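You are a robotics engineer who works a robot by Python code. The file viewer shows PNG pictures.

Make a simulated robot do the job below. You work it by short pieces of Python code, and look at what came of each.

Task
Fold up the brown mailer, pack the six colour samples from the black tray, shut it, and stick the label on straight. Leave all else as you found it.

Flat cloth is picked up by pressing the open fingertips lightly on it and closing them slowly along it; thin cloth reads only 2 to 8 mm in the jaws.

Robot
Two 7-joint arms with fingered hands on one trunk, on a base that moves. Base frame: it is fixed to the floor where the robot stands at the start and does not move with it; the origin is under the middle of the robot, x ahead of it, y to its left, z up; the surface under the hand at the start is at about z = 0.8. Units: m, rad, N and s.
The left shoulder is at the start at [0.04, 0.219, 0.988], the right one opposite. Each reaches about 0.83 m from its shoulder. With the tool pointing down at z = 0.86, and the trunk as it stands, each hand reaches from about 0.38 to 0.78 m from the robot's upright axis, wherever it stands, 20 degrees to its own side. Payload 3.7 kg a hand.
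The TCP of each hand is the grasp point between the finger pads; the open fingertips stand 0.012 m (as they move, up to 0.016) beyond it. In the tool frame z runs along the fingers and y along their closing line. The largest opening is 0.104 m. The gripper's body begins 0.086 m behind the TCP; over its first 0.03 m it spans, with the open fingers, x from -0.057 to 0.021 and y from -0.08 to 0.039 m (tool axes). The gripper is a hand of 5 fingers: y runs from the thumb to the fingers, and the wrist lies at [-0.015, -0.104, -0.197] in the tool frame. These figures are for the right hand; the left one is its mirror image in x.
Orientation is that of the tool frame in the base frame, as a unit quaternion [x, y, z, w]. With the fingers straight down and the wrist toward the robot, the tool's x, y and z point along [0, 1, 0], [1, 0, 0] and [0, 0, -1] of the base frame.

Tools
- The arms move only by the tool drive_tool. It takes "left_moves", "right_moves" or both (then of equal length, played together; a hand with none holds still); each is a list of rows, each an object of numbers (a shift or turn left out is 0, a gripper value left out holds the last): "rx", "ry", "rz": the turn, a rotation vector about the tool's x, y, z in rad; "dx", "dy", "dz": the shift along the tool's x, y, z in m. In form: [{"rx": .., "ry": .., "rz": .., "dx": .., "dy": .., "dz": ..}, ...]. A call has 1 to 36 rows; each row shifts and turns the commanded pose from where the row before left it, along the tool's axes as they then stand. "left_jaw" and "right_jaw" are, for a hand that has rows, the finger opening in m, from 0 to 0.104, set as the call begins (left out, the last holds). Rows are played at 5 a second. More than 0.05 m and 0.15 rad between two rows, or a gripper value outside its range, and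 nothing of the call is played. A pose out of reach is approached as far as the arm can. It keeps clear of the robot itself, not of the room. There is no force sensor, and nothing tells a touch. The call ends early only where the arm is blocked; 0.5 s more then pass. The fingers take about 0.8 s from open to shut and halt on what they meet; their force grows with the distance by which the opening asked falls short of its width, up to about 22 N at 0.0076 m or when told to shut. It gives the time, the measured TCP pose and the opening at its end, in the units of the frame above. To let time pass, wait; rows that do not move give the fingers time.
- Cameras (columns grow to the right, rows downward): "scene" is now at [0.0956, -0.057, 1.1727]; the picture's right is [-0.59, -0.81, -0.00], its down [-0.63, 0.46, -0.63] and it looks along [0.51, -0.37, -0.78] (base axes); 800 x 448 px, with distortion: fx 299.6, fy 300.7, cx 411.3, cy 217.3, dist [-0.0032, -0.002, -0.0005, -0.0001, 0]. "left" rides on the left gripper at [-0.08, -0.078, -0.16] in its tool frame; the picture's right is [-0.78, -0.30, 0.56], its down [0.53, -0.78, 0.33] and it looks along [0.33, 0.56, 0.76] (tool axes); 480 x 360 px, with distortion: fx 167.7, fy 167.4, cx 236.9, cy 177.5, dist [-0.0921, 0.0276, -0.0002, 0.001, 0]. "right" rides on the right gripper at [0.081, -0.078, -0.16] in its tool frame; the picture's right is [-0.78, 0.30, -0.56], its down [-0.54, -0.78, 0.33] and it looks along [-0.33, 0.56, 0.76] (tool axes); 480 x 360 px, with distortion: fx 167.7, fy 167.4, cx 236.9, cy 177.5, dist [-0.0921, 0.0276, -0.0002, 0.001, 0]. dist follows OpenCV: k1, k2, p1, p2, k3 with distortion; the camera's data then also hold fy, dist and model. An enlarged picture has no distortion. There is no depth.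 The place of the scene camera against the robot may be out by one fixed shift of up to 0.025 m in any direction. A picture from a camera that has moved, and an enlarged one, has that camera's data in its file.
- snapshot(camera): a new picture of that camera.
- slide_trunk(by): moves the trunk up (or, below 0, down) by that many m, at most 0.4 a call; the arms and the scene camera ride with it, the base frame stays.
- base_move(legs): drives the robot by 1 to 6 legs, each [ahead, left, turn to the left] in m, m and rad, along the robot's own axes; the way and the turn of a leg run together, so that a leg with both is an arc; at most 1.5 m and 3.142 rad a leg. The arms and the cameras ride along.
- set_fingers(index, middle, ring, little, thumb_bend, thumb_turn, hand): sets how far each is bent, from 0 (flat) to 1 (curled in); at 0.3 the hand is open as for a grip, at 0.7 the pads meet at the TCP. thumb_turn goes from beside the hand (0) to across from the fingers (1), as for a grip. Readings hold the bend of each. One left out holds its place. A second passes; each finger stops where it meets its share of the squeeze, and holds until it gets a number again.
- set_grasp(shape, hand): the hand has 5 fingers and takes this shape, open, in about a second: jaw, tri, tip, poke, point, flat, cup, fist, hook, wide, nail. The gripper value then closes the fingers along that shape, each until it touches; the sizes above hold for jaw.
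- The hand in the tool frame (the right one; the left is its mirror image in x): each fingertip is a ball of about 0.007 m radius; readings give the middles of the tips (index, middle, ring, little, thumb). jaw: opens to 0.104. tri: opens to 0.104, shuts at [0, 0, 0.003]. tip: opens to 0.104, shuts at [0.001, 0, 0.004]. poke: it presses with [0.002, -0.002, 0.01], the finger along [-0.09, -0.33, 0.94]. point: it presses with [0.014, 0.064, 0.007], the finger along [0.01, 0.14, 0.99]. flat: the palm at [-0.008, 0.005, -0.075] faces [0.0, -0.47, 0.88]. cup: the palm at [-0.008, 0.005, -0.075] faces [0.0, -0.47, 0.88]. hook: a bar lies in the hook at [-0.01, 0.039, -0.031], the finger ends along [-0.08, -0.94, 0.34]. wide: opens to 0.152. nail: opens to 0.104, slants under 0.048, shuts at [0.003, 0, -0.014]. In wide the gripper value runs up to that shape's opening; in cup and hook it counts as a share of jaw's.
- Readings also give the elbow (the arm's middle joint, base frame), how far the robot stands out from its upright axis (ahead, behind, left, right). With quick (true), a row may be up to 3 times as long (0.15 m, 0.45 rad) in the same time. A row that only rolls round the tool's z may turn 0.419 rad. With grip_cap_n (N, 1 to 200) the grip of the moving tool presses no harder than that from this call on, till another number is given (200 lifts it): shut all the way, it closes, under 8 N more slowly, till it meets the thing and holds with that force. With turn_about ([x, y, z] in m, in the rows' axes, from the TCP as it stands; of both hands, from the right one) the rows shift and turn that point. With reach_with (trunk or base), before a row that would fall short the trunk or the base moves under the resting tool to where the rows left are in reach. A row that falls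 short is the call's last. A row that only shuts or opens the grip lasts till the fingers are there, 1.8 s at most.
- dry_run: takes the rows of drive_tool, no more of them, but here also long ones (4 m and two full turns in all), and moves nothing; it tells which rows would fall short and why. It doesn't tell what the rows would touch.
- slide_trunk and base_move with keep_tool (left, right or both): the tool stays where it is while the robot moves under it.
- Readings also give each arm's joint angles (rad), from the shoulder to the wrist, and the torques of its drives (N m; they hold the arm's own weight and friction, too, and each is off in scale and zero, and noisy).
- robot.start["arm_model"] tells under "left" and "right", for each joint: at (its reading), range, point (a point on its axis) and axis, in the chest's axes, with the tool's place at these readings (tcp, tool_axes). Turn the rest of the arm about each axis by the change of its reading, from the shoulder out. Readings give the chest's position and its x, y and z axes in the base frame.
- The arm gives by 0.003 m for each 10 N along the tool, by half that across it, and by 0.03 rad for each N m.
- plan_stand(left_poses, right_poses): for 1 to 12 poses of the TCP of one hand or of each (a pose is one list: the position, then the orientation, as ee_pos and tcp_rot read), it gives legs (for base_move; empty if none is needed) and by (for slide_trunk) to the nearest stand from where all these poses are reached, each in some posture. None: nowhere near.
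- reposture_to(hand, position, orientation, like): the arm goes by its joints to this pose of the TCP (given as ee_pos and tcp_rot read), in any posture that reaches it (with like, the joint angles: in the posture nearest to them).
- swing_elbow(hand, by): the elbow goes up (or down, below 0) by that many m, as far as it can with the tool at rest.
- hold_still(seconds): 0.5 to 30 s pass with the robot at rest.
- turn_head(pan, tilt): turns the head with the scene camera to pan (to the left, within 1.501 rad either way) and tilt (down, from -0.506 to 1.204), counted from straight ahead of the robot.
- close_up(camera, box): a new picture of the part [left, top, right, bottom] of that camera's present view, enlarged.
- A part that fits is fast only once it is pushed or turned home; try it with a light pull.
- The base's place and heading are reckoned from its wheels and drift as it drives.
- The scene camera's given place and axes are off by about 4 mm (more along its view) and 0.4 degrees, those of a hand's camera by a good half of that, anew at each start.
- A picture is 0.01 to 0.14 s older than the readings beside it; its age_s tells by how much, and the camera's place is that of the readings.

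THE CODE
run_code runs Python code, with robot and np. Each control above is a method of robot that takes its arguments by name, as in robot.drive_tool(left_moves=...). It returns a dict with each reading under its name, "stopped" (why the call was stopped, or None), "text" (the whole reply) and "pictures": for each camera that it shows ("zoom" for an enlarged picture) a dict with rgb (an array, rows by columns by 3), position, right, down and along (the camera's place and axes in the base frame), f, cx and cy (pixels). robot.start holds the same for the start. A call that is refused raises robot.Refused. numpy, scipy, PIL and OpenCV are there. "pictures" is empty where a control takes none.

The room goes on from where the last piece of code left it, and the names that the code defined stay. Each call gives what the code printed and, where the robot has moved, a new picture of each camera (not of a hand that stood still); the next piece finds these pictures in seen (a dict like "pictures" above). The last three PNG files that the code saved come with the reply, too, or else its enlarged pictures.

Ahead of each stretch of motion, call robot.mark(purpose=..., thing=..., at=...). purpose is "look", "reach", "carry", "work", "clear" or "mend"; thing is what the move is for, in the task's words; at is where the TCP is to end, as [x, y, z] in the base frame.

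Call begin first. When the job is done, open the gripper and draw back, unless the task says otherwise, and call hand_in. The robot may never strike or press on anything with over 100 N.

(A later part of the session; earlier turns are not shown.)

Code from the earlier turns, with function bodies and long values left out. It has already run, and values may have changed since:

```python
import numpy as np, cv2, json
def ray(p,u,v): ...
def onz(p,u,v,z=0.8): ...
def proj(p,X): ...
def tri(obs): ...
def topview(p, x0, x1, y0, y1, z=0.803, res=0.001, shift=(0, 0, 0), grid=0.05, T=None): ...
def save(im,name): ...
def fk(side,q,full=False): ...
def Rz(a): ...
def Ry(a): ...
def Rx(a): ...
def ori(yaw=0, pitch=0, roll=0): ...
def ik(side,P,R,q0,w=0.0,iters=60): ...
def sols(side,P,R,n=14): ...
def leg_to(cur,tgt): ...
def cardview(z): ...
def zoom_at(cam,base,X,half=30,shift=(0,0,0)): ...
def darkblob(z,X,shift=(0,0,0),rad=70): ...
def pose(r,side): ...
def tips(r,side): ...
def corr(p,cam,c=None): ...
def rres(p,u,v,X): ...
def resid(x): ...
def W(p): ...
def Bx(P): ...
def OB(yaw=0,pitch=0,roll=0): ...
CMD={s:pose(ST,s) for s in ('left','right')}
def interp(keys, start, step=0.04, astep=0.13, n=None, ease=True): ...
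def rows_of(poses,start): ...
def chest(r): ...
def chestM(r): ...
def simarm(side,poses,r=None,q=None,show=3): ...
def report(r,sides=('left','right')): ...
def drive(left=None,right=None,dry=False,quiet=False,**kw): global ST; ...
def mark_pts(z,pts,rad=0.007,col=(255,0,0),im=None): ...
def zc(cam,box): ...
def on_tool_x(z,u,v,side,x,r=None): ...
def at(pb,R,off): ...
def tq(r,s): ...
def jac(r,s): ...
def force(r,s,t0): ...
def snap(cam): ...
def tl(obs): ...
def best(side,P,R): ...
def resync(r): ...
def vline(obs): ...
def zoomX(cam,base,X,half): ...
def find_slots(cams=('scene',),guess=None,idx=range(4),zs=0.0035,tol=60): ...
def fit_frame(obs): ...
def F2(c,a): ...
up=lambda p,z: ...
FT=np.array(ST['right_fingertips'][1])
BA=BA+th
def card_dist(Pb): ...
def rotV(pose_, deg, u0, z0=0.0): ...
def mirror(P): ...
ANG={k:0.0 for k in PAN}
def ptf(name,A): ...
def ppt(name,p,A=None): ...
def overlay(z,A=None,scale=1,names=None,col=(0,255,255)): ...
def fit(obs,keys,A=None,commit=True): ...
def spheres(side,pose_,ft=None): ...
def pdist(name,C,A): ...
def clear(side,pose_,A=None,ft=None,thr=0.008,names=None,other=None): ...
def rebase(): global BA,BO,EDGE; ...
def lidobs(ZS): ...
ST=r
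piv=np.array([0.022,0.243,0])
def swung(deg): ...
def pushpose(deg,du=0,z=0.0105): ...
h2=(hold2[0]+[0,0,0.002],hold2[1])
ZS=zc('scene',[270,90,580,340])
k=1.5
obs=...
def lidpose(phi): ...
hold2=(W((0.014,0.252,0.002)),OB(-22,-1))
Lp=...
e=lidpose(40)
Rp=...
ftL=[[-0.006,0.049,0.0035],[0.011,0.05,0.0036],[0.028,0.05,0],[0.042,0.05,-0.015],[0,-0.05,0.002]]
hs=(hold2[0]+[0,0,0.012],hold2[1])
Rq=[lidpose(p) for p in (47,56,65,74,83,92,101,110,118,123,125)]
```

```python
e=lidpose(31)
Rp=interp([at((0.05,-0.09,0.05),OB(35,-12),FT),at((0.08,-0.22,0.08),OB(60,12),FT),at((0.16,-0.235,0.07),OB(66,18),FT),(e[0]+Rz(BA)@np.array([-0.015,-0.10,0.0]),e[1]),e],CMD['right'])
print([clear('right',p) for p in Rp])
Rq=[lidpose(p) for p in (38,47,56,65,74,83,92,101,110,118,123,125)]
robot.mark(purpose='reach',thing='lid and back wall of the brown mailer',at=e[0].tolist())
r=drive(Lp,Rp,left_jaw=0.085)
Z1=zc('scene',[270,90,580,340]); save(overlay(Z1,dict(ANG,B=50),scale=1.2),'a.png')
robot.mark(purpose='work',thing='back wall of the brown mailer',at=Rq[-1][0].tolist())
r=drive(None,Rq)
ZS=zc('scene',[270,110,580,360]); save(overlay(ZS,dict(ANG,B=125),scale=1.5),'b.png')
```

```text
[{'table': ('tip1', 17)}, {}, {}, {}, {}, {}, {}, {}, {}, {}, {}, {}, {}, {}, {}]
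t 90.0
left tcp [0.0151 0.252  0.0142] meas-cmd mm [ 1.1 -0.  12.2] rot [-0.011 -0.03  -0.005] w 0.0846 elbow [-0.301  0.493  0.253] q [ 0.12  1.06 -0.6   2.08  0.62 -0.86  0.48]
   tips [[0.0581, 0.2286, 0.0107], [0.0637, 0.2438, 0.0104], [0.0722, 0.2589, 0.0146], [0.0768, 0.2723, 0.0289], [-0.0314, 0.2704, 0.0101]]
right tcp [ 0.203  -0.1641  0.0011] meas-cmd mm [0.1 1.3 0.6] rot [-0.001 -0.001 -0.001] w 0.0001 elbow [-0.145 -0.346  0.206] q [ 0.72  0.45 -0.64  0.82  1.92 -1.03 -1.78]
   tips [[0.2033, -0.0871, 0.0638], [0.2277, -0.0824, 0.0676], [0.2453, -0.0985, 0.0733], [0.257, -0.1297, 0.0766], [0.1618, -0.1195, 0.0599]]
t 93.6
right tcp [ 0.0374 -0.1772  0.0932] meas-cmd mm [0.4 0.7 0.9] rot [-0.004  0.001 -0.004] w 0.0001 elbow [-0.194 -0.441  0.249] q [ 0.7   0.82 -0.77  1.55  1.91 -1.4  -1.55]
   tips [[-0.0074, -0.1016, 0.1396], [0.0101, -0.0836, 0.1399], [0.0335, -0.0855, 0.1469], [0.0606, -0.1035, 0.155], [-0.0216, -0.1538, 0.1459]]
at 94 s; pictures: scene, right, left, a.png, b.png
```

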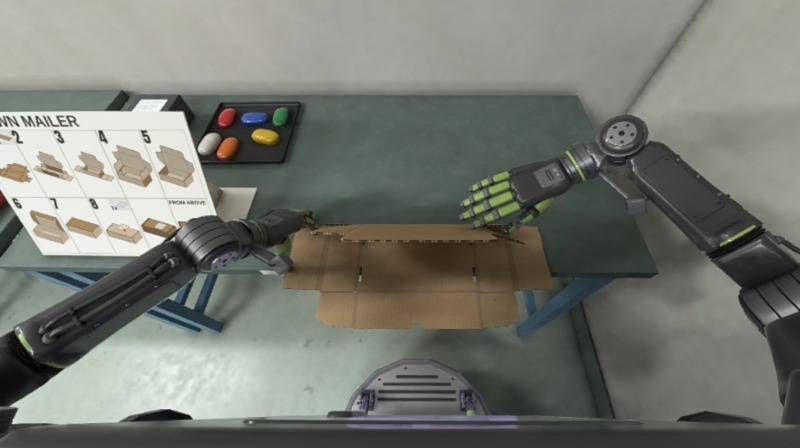

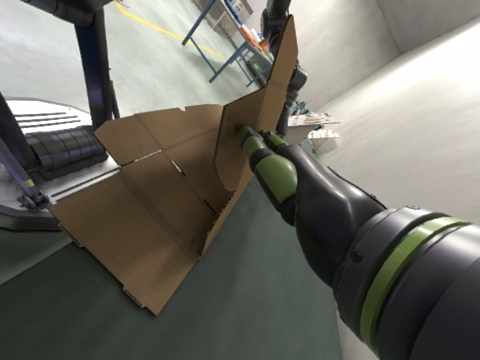

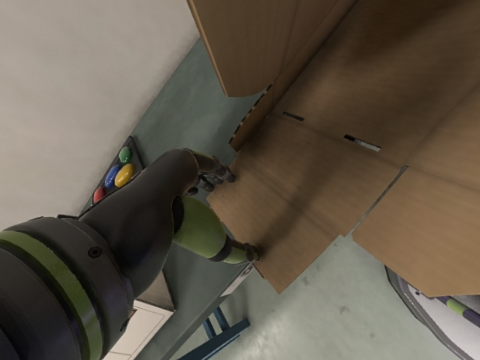

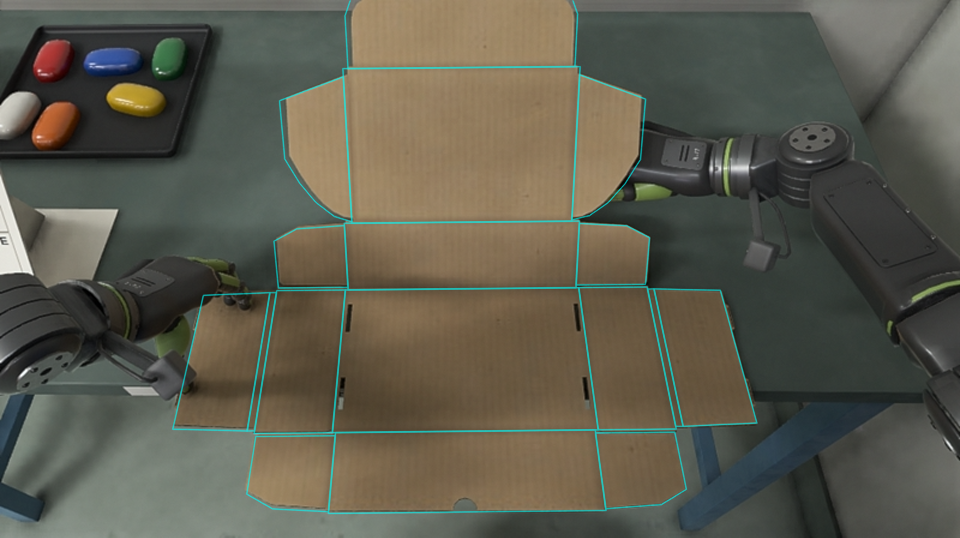

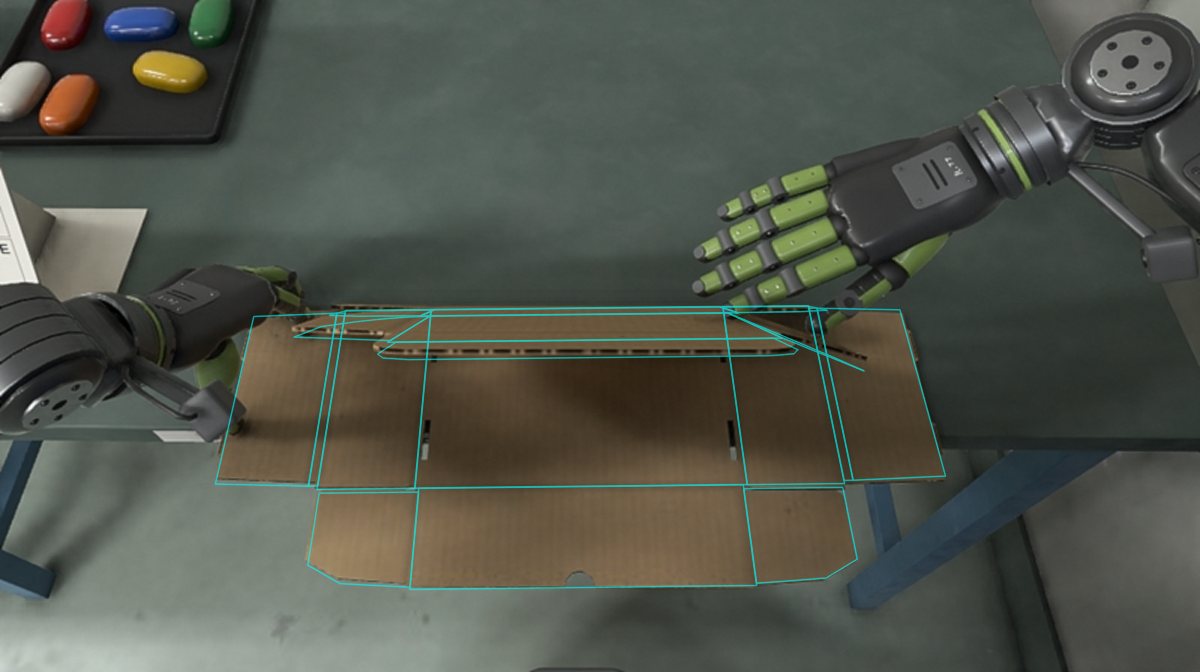

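```python
Rq=[lidpose(p) for p in (129,135,141,146,149)]
robot.mark(purpose='work',thing='back wall of the brown mailer',at=Rq[-1][0].tolist())
r=drive(None,Rq)
ZS=zc('scene',[270,110,580,360]); save(overlay(ZS,dict(ANG,B=148),scale=1.5),'b.png')
save(overlay(zc('left',[150,0,480,300]),dict(ANG,B=148),scale=2),'a.png')
```

```text
t 95.1
right tcp [-0.0251 -0.1813  0.0496] meas-cmd mm [1.3 2.8 0.9] rot [ 0.004  0.002 -0.003] w 0.0957 elbow [-0.223 -0.46   0.249] q [ 0.58  0.91 -0.84  1.69  1.88 -1.29 -1.36]
   tips [[-0.0521, -0.0975, 0.0985], [-0.0345, -0.0819, 0.0913], [-0.0104, -0.0859, 0.0942], [0.0159, -0.1059, 0.099], [-0.0722, -0.1456, 0.1096]]
at 95 s; pictures: scene, right, b.png, a.png
```

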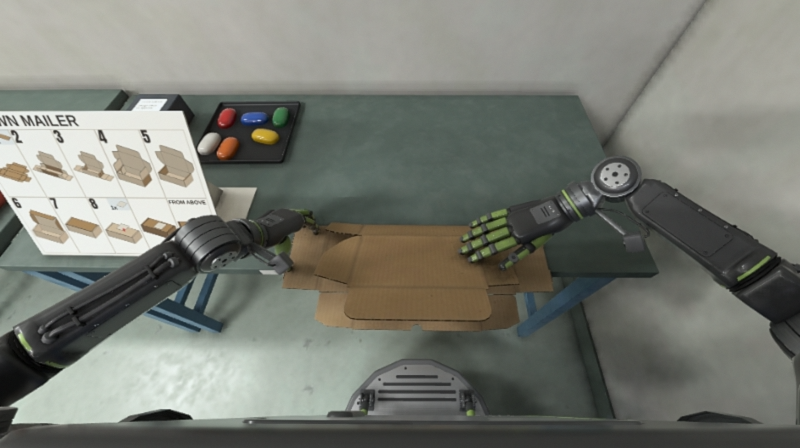

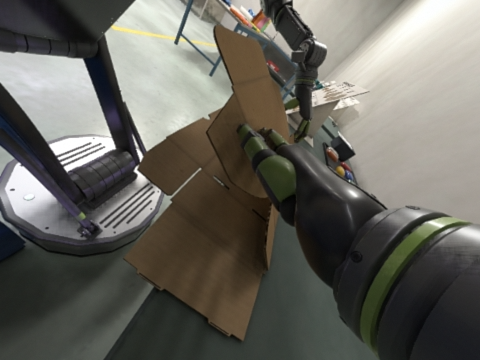

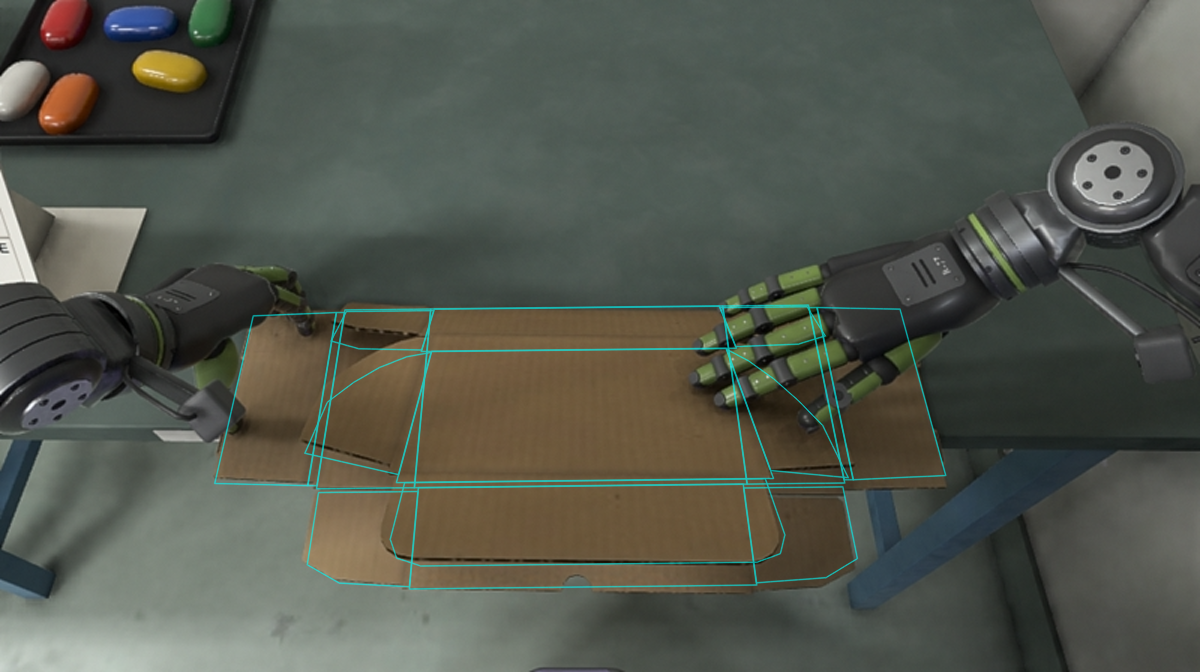

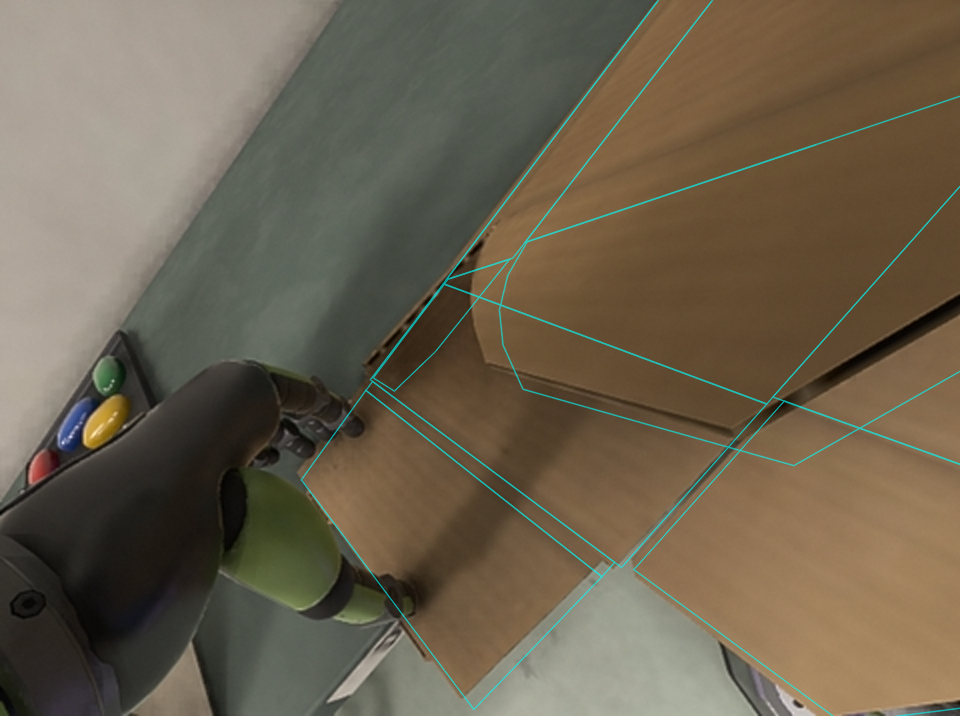

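```python
k=1.5; zl=zc('left',[150,0,480,300])
obs=[(ZS,946/k,487/k,'IR',(-.074,-.278)),(ZS,216/k,478/k,'IL',(-.074,.278)),(ZS,409/k,587/k,'F',(-.1525,.123)),(ZS,755/k,594/k,'F',(-.1525,-.123)),
(ZS,303/k,438/k,'DL',(.277,.179)),(ZS,392/k,466/k,'DL',(.299,.115)),(ZS,425/k,337/k,'lid',(.1525,.115)),(ZS,338/k,326/k,'BL',(.134,.198)),(ZS,769/k,471/k,'lid',(.299,-.115)),
(zl,486/2,364/2,'DL',(.22,.179)),(zl,734/2,430/2,'DL',(.277,.179)),(zl,466/2,695/2,'IL',(-.074,.278)),(zl,618/2,566/2,'OL',(-.079,.2))]
A=fit(obs,['x','y','yaw','B','lid'],A=dict(ANG,B=138,lid=12),commit=False)
print(ST['right_fingertips'],ST['right_joint torques'])
zr=zc('right',[110,10,350,350]); save(overlay(zr,A,scale=2.4),'a.png'); save(overlay(ZS,A,scale=1.5),'b.png')
```

```text
{'x': -0.0029, 'y': -0.0013, 'yaw': -1.4, 'B': 137.9, 'lid': 14.2} res mm [1.2 1.  2.7 1.  1.2 2.1 5.7 4.4 0.9 1.6 0.1 1.5 1.4]
[[0.0106, 0.0963, -0.0275], [-0.0103, 0.106, -0.0188], [-0.0328, 0.0981, -0.0246], [-0.054, 0.0748, -0.0359], [0.041, 0.0569, -0.0466]] [13.24, 5.46, 5.57, 1.91, 0.47, -0.32, -0.11]
at 95 s; pictures: a.png, b.png
```

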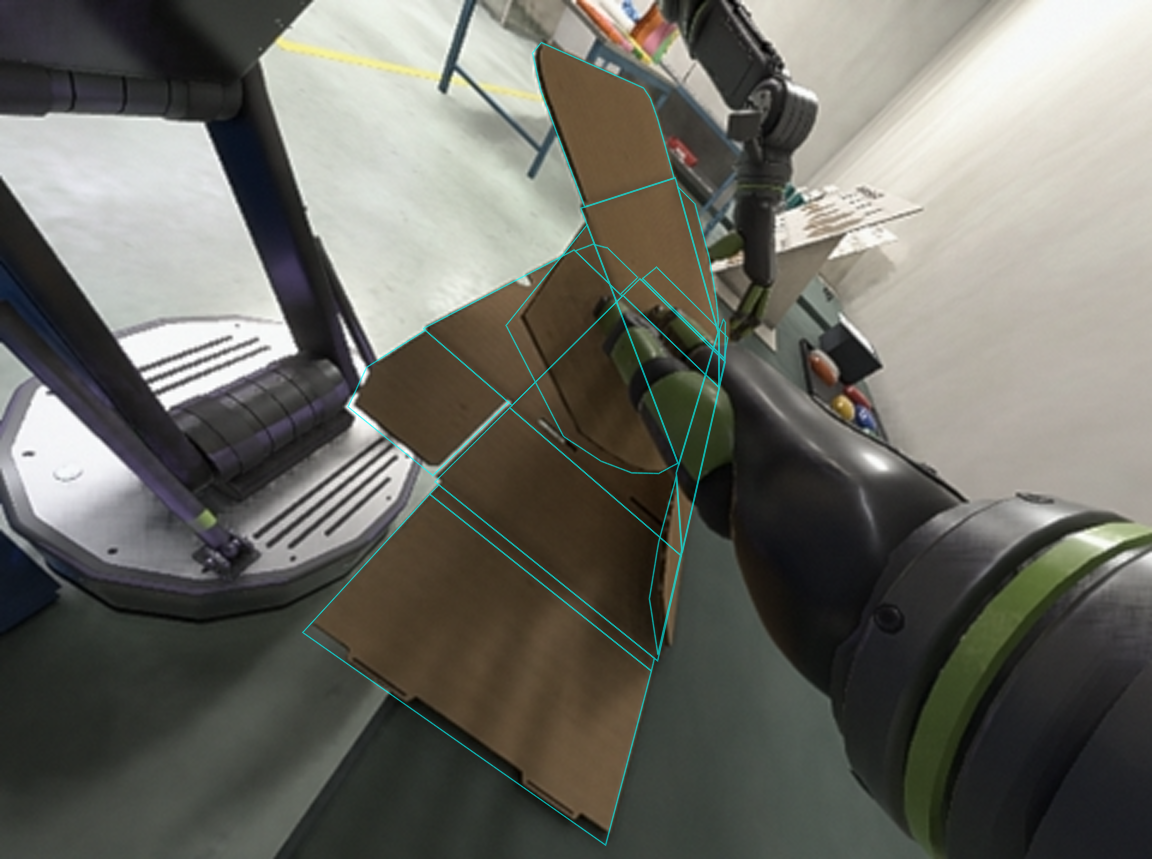

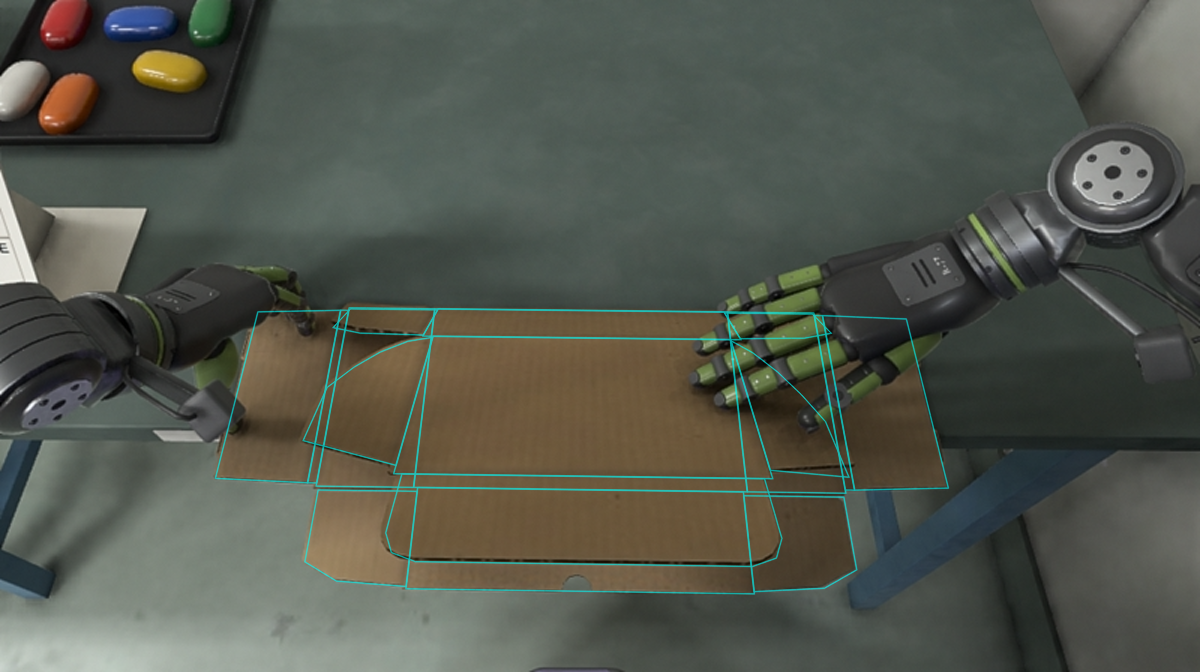

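```python
ANG.update(x=A['x'],y=A['y'],yaw=A['yaw']); rebase()
robot.mark(purpose='work',thing='back wall crease of the brown mailer',at=CMD['right'][0].tolist())
robot.hold_still(seconds=15)
Rb=[lidpose(p) for p in (145,137,128,119,110,101,92,83,74,65,56,47,42)]
robot.mark(purpose='clear',thing='back wall of the brown mailer',at=Rb[-1][0].tolist())
r=drive(None,Rb)
ANG.update(B=55,lid=6,DR=15); ZS=zc('scene',[270,80,580,340]); save(overlay(ZS,scale=1.5),'b.png')
zl=zc('left',[150,0,480,300]); save(overlay(zl,scale=2),'a.png'); zr=zc('right',[120,40,380,240]); save(overlay(zr,scale=2),'c.png')
```

```text
frame [ 0.2078 -0.2342  0.8   ] -7.534789884444786 edge -0.034759599791179256
t 113.6
right tcp [ 0.1963 -0.1648  0.0257] meas-cmd mm [0.  1.2 0.4] rot [-0.003  0.002 -0.001] w 0.0 elbow [-0.165 -0.382  0.198] q [ 0.6   0.56 -0.6   1.1   1.92 -0.92 -1.74]
   tips [[0.1906, -0.0877, 0.0858], [0.2129, -0.0823, 0.0936], [0.23, -0.0982, 0.1014], [0.2416, -0.1292, 0.1062], [0.1486, -0.1206, 0.0792]]
at 114 s; pictures: scene, right, b.png, a.png, c.png
```

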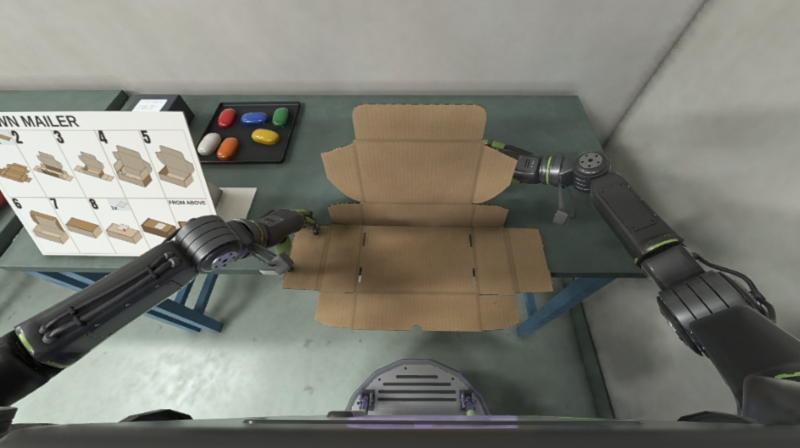

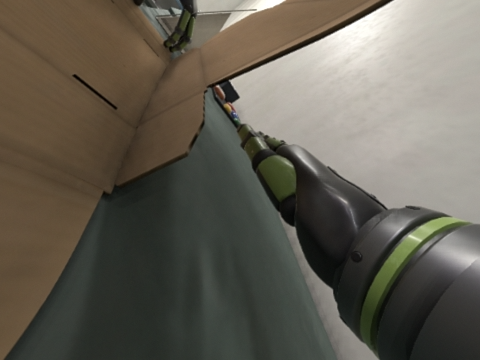

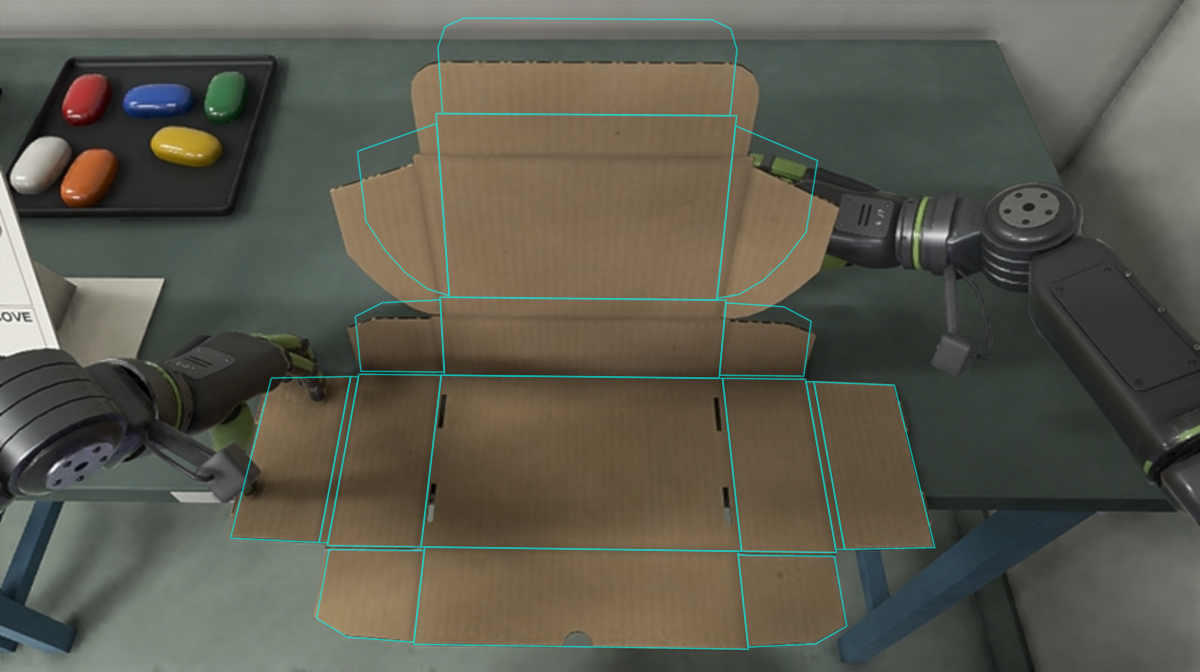

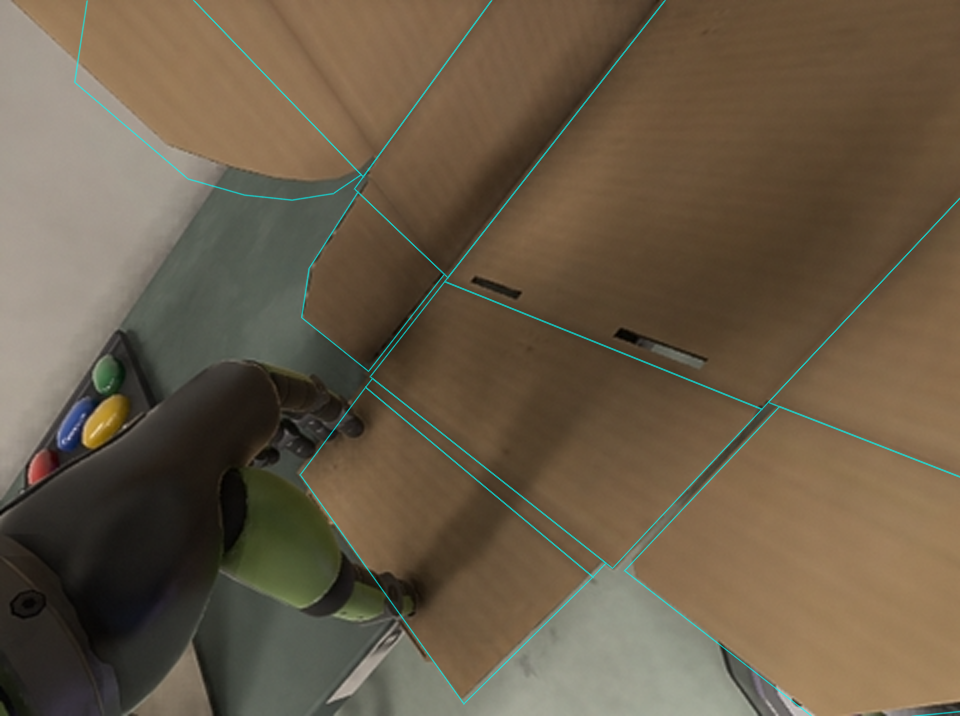

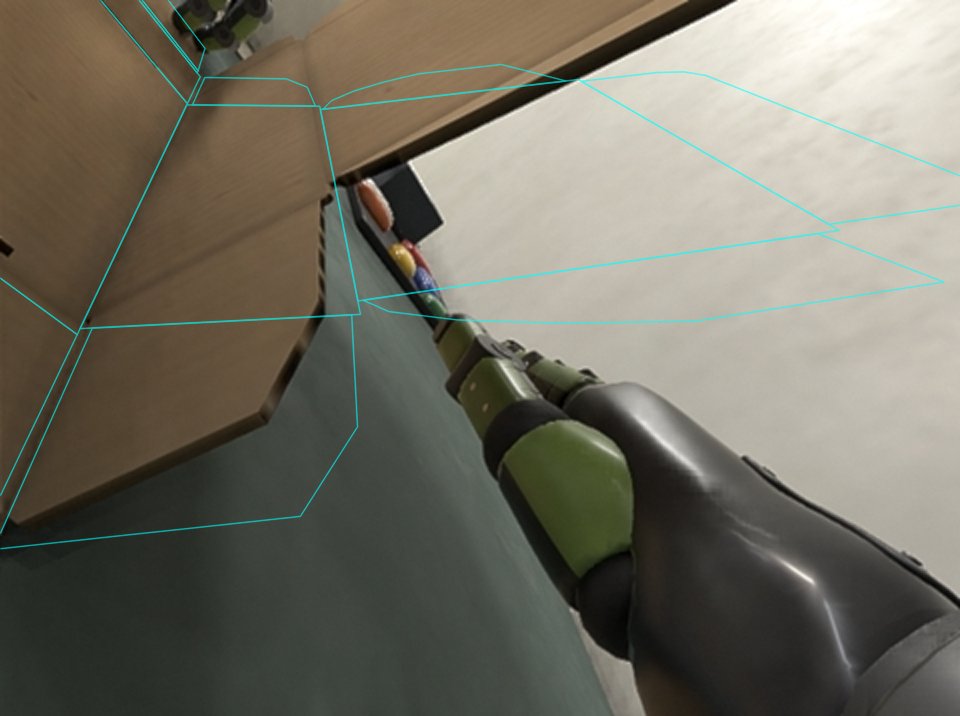

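```python
k=1.5
obs=[(ZS,414/k,155/k,'lid',(.3065,.115)),(ZS,755/k,156/k,'lid',(.3065,-.115)),(ZS,330/k,190/k,'DL',(.277,.179)),(ZS,839/k,207/k,'DR',(.277,-.179)),(ZS,348/k,329/k,'BL',(.134,.198)),(ZS,816/k,334/k,'BR',(.134,-.198)),
(zr,266/2,418/2,'BR',(.134,-.198)),(zr,323/2,311/2,'BR',(.147,-.173)),(zr,327/2,185/2,'B',(.1525,-.123))]
fit(obs,['B','lid','DR'],A=dict(ANG,B=78,lid=3)); print(ST['clock'])
```

```text
{'B': 79.3, 'lid': 1.0, 'DR': 13.1} res mm [2.3 1.2 2.3 1.4 1.  1.4 2.6 1.4 3.1]
113.6
at 114 s; pictures: none, as the robot has not moved
```

```python
def touch(side,name,A,pt,R,off,ft=None,gap=0.0,parts=None,sgn=-1):
    # put tool offset 'off' at panel point pt, then back off along the panel's outer (sgn=-1) or inner normal until the hand just touches
    Rp_,t=ptf(name,A); n=Rp_[:,2]*sgn; P=ppt(name,pt,A)
    s=0.06
    while s>-0.02:
        ps=at(P+n*s,R,off); C,r_,nm=spheres(side,ps,ft); d=pdist(name,C,A)-r_
        if parts: d=np.where([any(x.startswith(p) for p in parts) for x in nm],d,1)
        if d.min()<=gap+0.0002: break
        s-=max(0.0003,(d.min()-gap)*0.7)
    return ps
FTF=[[0.0111,0.0964,-0.0249],[-0.0115,0.1056,-0.0202],[-0.0328,0.0981,-0.0246],[-0.054,0.0748,-0.0359],[0.0398,0.0567,-0.0475]]
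def earBR(b,gap=0):
    A=dict(ANG,BR=b); yaw=np.interp(b,[0,45,90,135],[105,98,80,52]); d=np.interp(b,[0,90,135],[0.040,0.047,0.047]); h=np.interp(b,[0,90],[0.033,0.022])
    return touch('right','BR',A,(0.079+h,-0.123-d),OB(yaw,6),FT,FTF,gap)
for b in (0,20,45,70,90,110,130):
    p=earBR(b); print(b,Bx(p[0]+p[1]@FT).round(3),clear('right',p,dict(ANG,BR=b),FTF))
e=earBR(0,0.012)
Rp=interp([at((0.17,-0.15,0.06),OB(90,12),FT),e],CMD['right'])
Rq=[earBR(b) for b in (2,15,30,45,60,75,88,100,112,122,130,133)]
print([clear('right',p) for p in Rp]); simarm('right',Rp+Rq,show=4);
```

```text
0 [ 0.112 -0.163  0.029] {'BR': ('tip0', 0)}
20 [ 0.091 -0.17   0.031] {'BR': ('tip0', 0)}
45 [ 0.064 -0.164  0.033] {'BR': ('tip0', 0)}
70 [ 0.044 -0.146  0.033] {'BR': ('tip1', 0)}
90 [ 0.037 -0.131  0.032] {'BR': ('tip1', 0)}
110 [ 0.037 -0.115  0.032] {'BR': ('tip1', 0)}
130 [ 0.043 -0.099  0.031] {'BR': ('tip1', 0)}
[{}, {}, {}, {}, {}, {}, {}]
right 0 err 0.0000 marg 0.95 elbow [-0.162 -0.383  0.206] card 0.601 [ 0.64  0.57 -0.63  1.06  1.91 -1.   -1.73]
right 4 err 0.0000 marg 0.52 elbow [-0.106 -0.372  0.26 ] card 0.671 [ 0.94  0.54 -0.84  0.66  1.79 -1.49 -1.79]
right 8 err 0.0000 marg 0.50 elbow [-0.135 -0.403  0.252] card 0.683 [ 0.84  0.66 -0.87  0.9   1.76 -1.51 -1.79]
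right 12 err 0.0000 marg 0.92 elbow [-0.236 -0.476  0.253] card 0.650 [ 0.49  0.97 -0.79  1.58  1.77 -1.09 -1.32]
right 16 err 0.0002 marg 0.51 elbow [-0.279 -0.496  0.262] card 0.594 [ 0.28  1.08 -0.85  2.    1.2  -0.63 -0.42]
right 18 err 0.0000 marg 0.44 elbow [-0.288 -0.489  0.247] card 0.579 [ 0.21  1.04 -0.81  2.08  0.91 -0.66 -0.11]
at 114 s; pictures: none, as the robot has not moved
```

```python
robot.mark(purpose='reach',thing='back right ear of the brown mailer',at=e[0].tolist())
drive(None,Rp,quiet=True)
robot.mark(purpose='work',thing='back right ear of the brown mailer',at=Rq[-1][0].tolist())
Rq=interp(Rq,CMD['right'],step=0.02,astep=0.11)
r=drive(None,Rq)
ANG.update(BR=130); ZS=zc('scene',[330,130,560,300]); save(overlay(ZS,scale=1.5),'b.png')
zr=zc('right',[120,20,380,240]); save(overlay(zr,scale=2),'c.png')
```

```text
t 118.9
right tcp [-0.0279 -0.1708  0.0016] meas-cmd mm [-1.   1.7  1.7] rot [-0.001 -0.    -0.001] w 0.0 elbow [-0.286 -0.487  0.248] q [ 0.21  1.03 -0.82  2.09  0.89 -0.66 -0.09]
   tips [[0.0184, -0.0892, 0.0359], [0.0416, -0.0943, 0.032], [0.0553, -0.1144, 0.0363], [0.0577, -0.1465, 0.0451], [-0.0297, -0.1048, 0.0538]]
at 119 s; pictures: scene, right, b.png, c.png
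```

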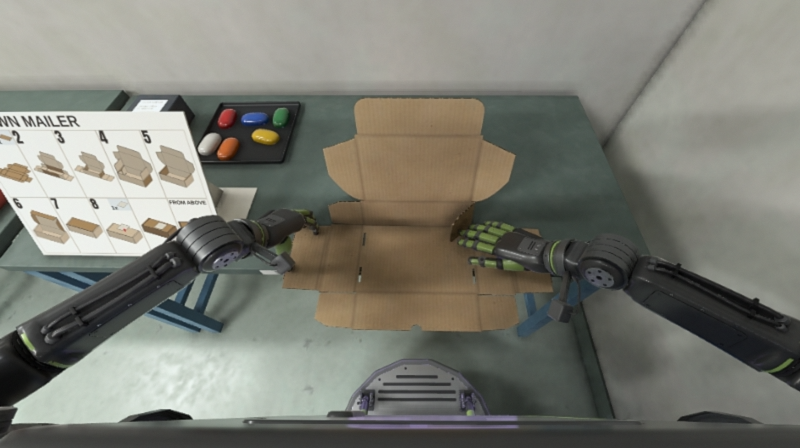

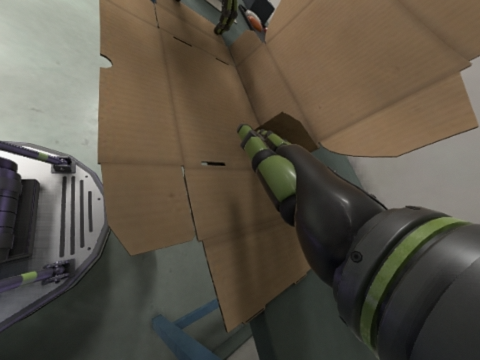

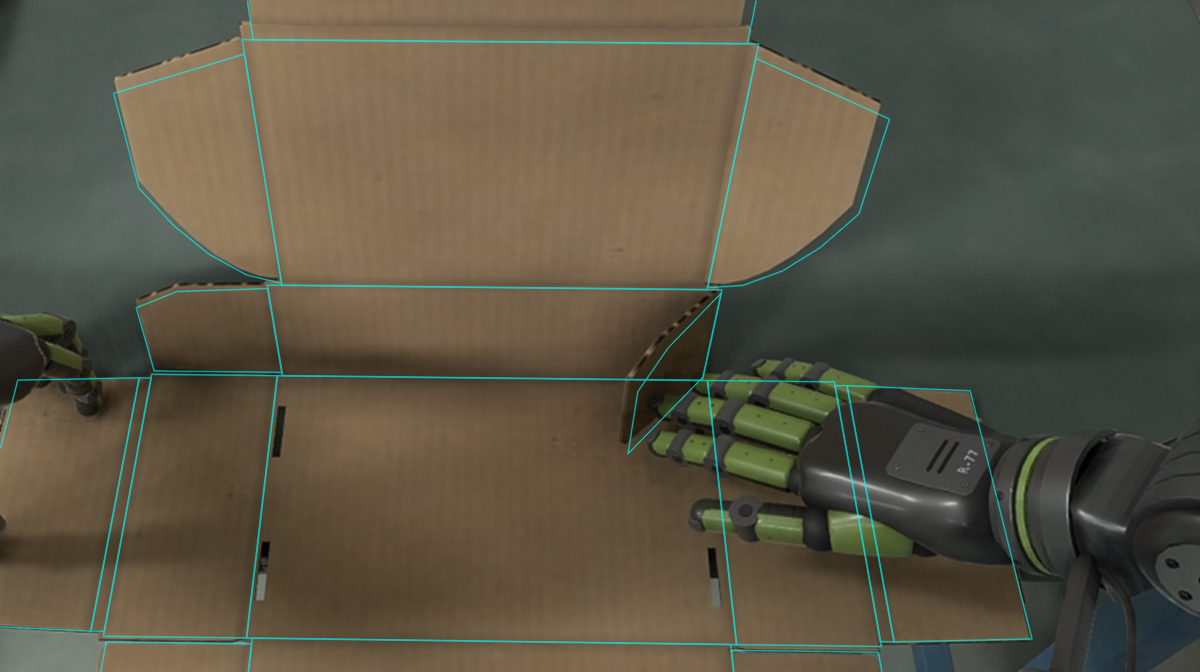

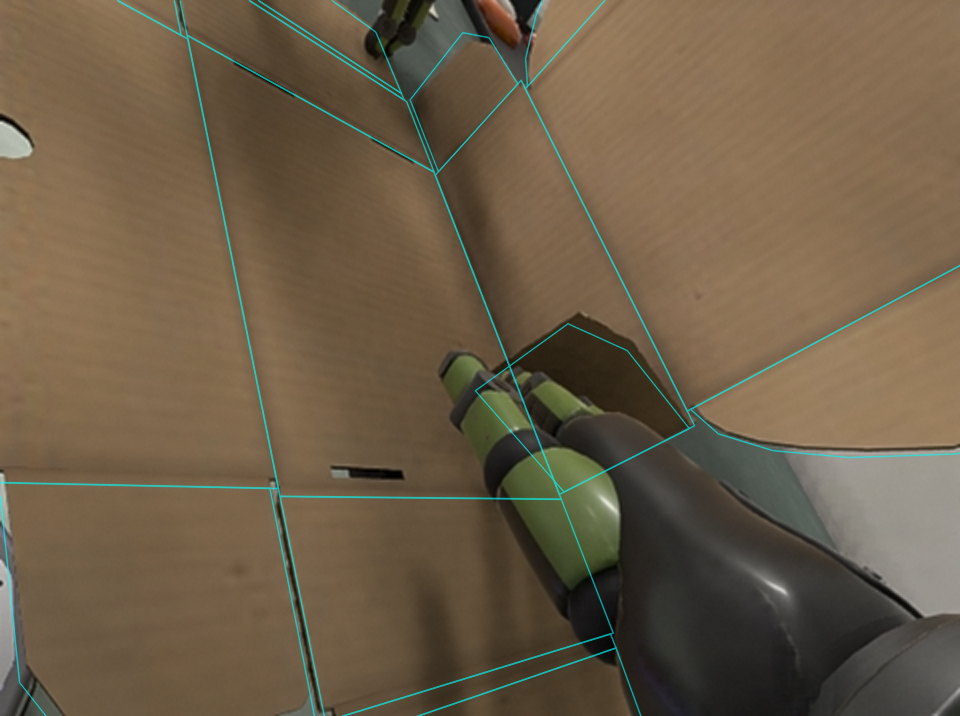

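```python
robot.mark(purpose='work',thing='back right ear crease',at=CMD['right'][0].tolist())
ST=robot.hold_still(seconds=16)
ANG.update(B=77,BR=80)
def frontp(a,gap=0):
    A=dict(ANG,F=a); yaw=np.interp(a,[0,60,135],[62,55,50]); pit=np.interp(a,[0,30,90,135],[46,38,15,0]); rr=np.interp(a,[0,60,135],[0.050,0.054,0.054])
    return touch('right','F',A,(-0.079-rr,-0.055),OB(yaw,pit),FT,FTF,gap)
hold3=(W((0.014,0.04,0.004)),OB(-78,-1))
ftL=[[-0.006,0.0396,0.0035],[0.011,0.0393,0.0036],[0.028,0.0386,0],[0.042,0.0405,-0.012],[0,-0.04,0.002]]
hs=(hold3[0]+[0,0,0.010],hold3[1])
for a in (0,15,30,50,70,90,110,133):
    p=frontp(a); A=dict(ANG,F=a); print(a,Bx(p[0]+p[1]@FT).round(3),clear('right',p,A,FTF,other=spheres('left',hs,ftL)),clear('left',hs,A,ftL,thr=0.015))
e=frontp(0,0.012)
Rp=interp([at((0.015,-0.14,0.04),OB(55,6),FT),at((-0.04,-0.19,0.05),OB(62,12),FT),at((-0.165,-0.15,0.035),OB(66,32),FT),at((-0.185,-0.12,0.0),OB(64,42),FT),at((-0.175,-0.10,-0.02),OB(62,46),FT),e],CMD['right'])
print([clear('right',p,ft=FTF) for p in Rp])
Rq=[frontp(a) for a in (0,10,22,36,50,64,78,92,106,118,128,133)]
simarm('right',Rp+Rq,show=3)
Lp=interp([(W((0.012,0.25,0.035)),OB(-25,-1)),(W((0.0,0.12,0.04)),OB(-60,-1)),(hold3[0]+[0,0,0.025],hold3[1])],CMD['left'])+[(hold3[0]+[0,0,z],hold3[1]) for z in (0.014,0.006,0.0)]
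print([clear('left',p,ft=ftL,names=['B','BL','DL','lid']) for p in Lp]); simarm('left',Lp,show=3);
drive(Lp,Rp,dry=True)
```

```text
0 [-0.129 -0.055 -0.006] {'F': ('tip1', 0), 'FR': ('palm', 2)} {'base': ('tip1', 0), 'B': ('tip3', 12), 'table': ('tip1', 3)}
15 [-0.131 -0.055  0.005] {'F': ('tip2', 0), 'FR': ('palm', 5)} {'base': ('tip1', 0), 'B': ('tip3', 12), 'table': ('tip1', 3)}
30 [-0.131 -0.055  0.016] {'F': ('tip2', 0), 'FR': ('f3', 5)} {'base': ('tip1', 0), 'B': ('tip3', 12), 'table': ('tip1', 3)}
50 [-0.128 -0.055  0.031] {'F': ('tip3', 0), 'FR': ('f3', 5)} {'base': ('tip1', 0), 'B': ('tip3', 12), 'table': ('tip1', 3)}
70 [-0.119 -0.055  0.045] {'F': ('tip3', 0), 'FR': ('f3', 7)} {'base': ('tip1', 0), 'B': ('tip3', 12), 'table': ('tip1', 3)}
90 [-0.101 -0.055  0.056] {'F': ('tip3', 0)} {'base': ('tip1', 0), 'B': ('tip3', 12), 'table': ('tip1', 3)}
110 [-0.077 -0.055  0.059] {'F': ('tip2', 0)} {'base': ('tip1', 0), 'B': ('tip3', 12), 'table': ('tip1', 3)}
133 [-0.052 -0.055  0.051] {'F': ('tip2', 0)} {'base': ('tip1', 0), 'B': ('tip3', 12), 'table': ('tip1', 3)}
[{'BR': ('tip2', -7)}, {'BR': ('tip1', -1)}, {}, {}, {}, {}, {}, {'FR': ('tip3', 4)}, {}, {}, {}, {}]
right 0 err 0.0000 marg 0.42 elbow [-0.295 -0.501  0.267] card 0.596 [ 0.2   1.11 -0.82  2.09  0.97 -0.6  -0.15]
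right 3 err 0.0000 marg 0.34 elbow [-0.331 -0.539  0.371] card 0.681 [-0.19  1.48 -0.71  2.04  2.52 -0.27 -1.79]
right 6 err 0.0001 marg 0.02 elbow [-0.424 -0.509  0.302] card 0.659 [-0.78  1.13 -0.32  1.9   2.84 -0.58 -2.53]
right 9 err 0.0000 marg 0.10 elbow [-0.451 -0.418  0.188] card 0.596 [-0.53  0.68 -0.51  1.47  2.76 -0.88 -2.68]
right 12 err 0.0000 marg 0.15 elbow [-0.43  -0.41   0.173] card 0.543 [-0.42  0.66 -0.57  1.55  2.72 -0.73 -2.59]
right 15 err 0.0000 marg 0.16 elbow [-0.446 -0.449  0.216] card 0.551 [-0.57  0.81 -0.55  1.91  2.71 -0.34 -2.52]
right 18 err 0.0002 marg 0.04 elbow [-0.378 -0.504  0.27 ] card 0.558 [-0.36  1.12 -0.83  2.31  2.82  0.28 -2.39]
right 21 err 0.0004 marg 0.00 elbow [-0.164 -0.482  0.362] card 0.553 [ 1.36  1.   -2.45  2.46  2.86  0.78 -1.71]
right 23 err 0.0582 marg 0.00 elbow [-0.108 -0.439  0.406] card 0.550 [ 1.6   0.79 -2.57  2.46  2.86  0.83 -1.51]
[{'table': ('tip1', 10)}, {}, {}, {}, {}, {}, {}, {}, {'table': ('tip1', 18)}, {'table': ('tip1', 7)}, {'table': ('tip1', -1)}, {'table': ('tip0', -7)}]
left 0 err 0.0000 marg 0.44 elbow [-0.304  0.486  0.255] card 0.148 [ 0.18  1.06 -0.62  2.08  0.7  -0.9   0.41]
left 3 err 0.0000 marg 0.43 elbow [-0.264  0.465  0.238] card 0.210 [ 0.37  0.95 -0.77  2.08  0.89 -0.98  0.07]
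left 6 err 0.0000 marg 0.55 elbow [-0.206  0.414  0.211] card 0.236 [ 0.56  0.73 -0.92  1.96  1.03 -1.09 -0.26]
left 9 err 0.0000 marg 0.72 elbow [-0.174  0.372  0.199] card 0.231 [ 0.64  0.57 -1.01  1.8   1.1  -1.11 -0.46]
left 11 err 0.0001 marg 0.75 elbow [-0.177  0.37   0.195] card 0.230 [ 0.62  0.56 -1.02  1.77  1.09 -1.08 -0.48]
every row is in reach
left fingertips at the last pose, as now bent (base frame): [[0.224, -0.242, 0.799], [0.241, -0.25, 0.8], [0.258, -0.244, 0.802], [0.272, -0.242, 0.818], [0.223, -0.148, 0.8]]
right fingertips at the last pose, as now bent (base frame): [[0.048, -0.266, 0.779], [0.072, -0.27, 0.782], [0.086, -0.29, 0.779], [0.088, -0.323, 0.772], [-0.001, -0.284, 0.766]]
at 135 s; pictures: scene
```

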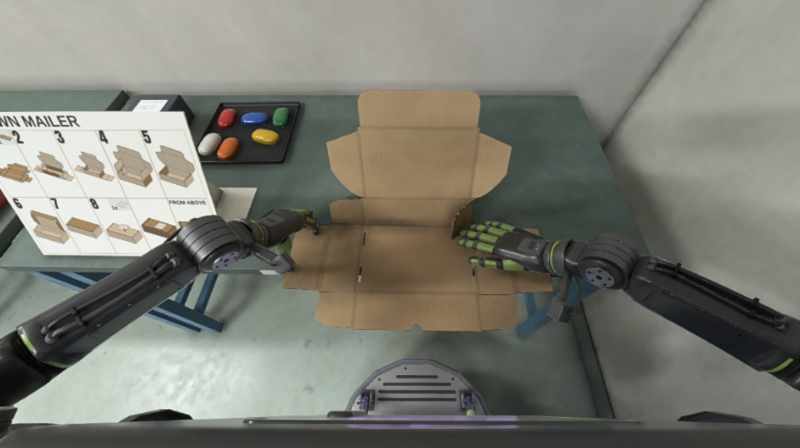

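```python
ZS=zc('scene',[300,70,560,260]); zr=zc('right',[120,20,380,240]); zl=zc('left',[150,0,480,300])
A=dict(ANG,B=68,BR=130)
save(overlay(ZS,A,scale=1.5),'b.png'); save(overlay(zr,A,scale=2),'c.png'); save(overlay(zl,A,scale=2),'a.png')
```

```text
at 135 s; pictures: b.png, c.png, a.png
```

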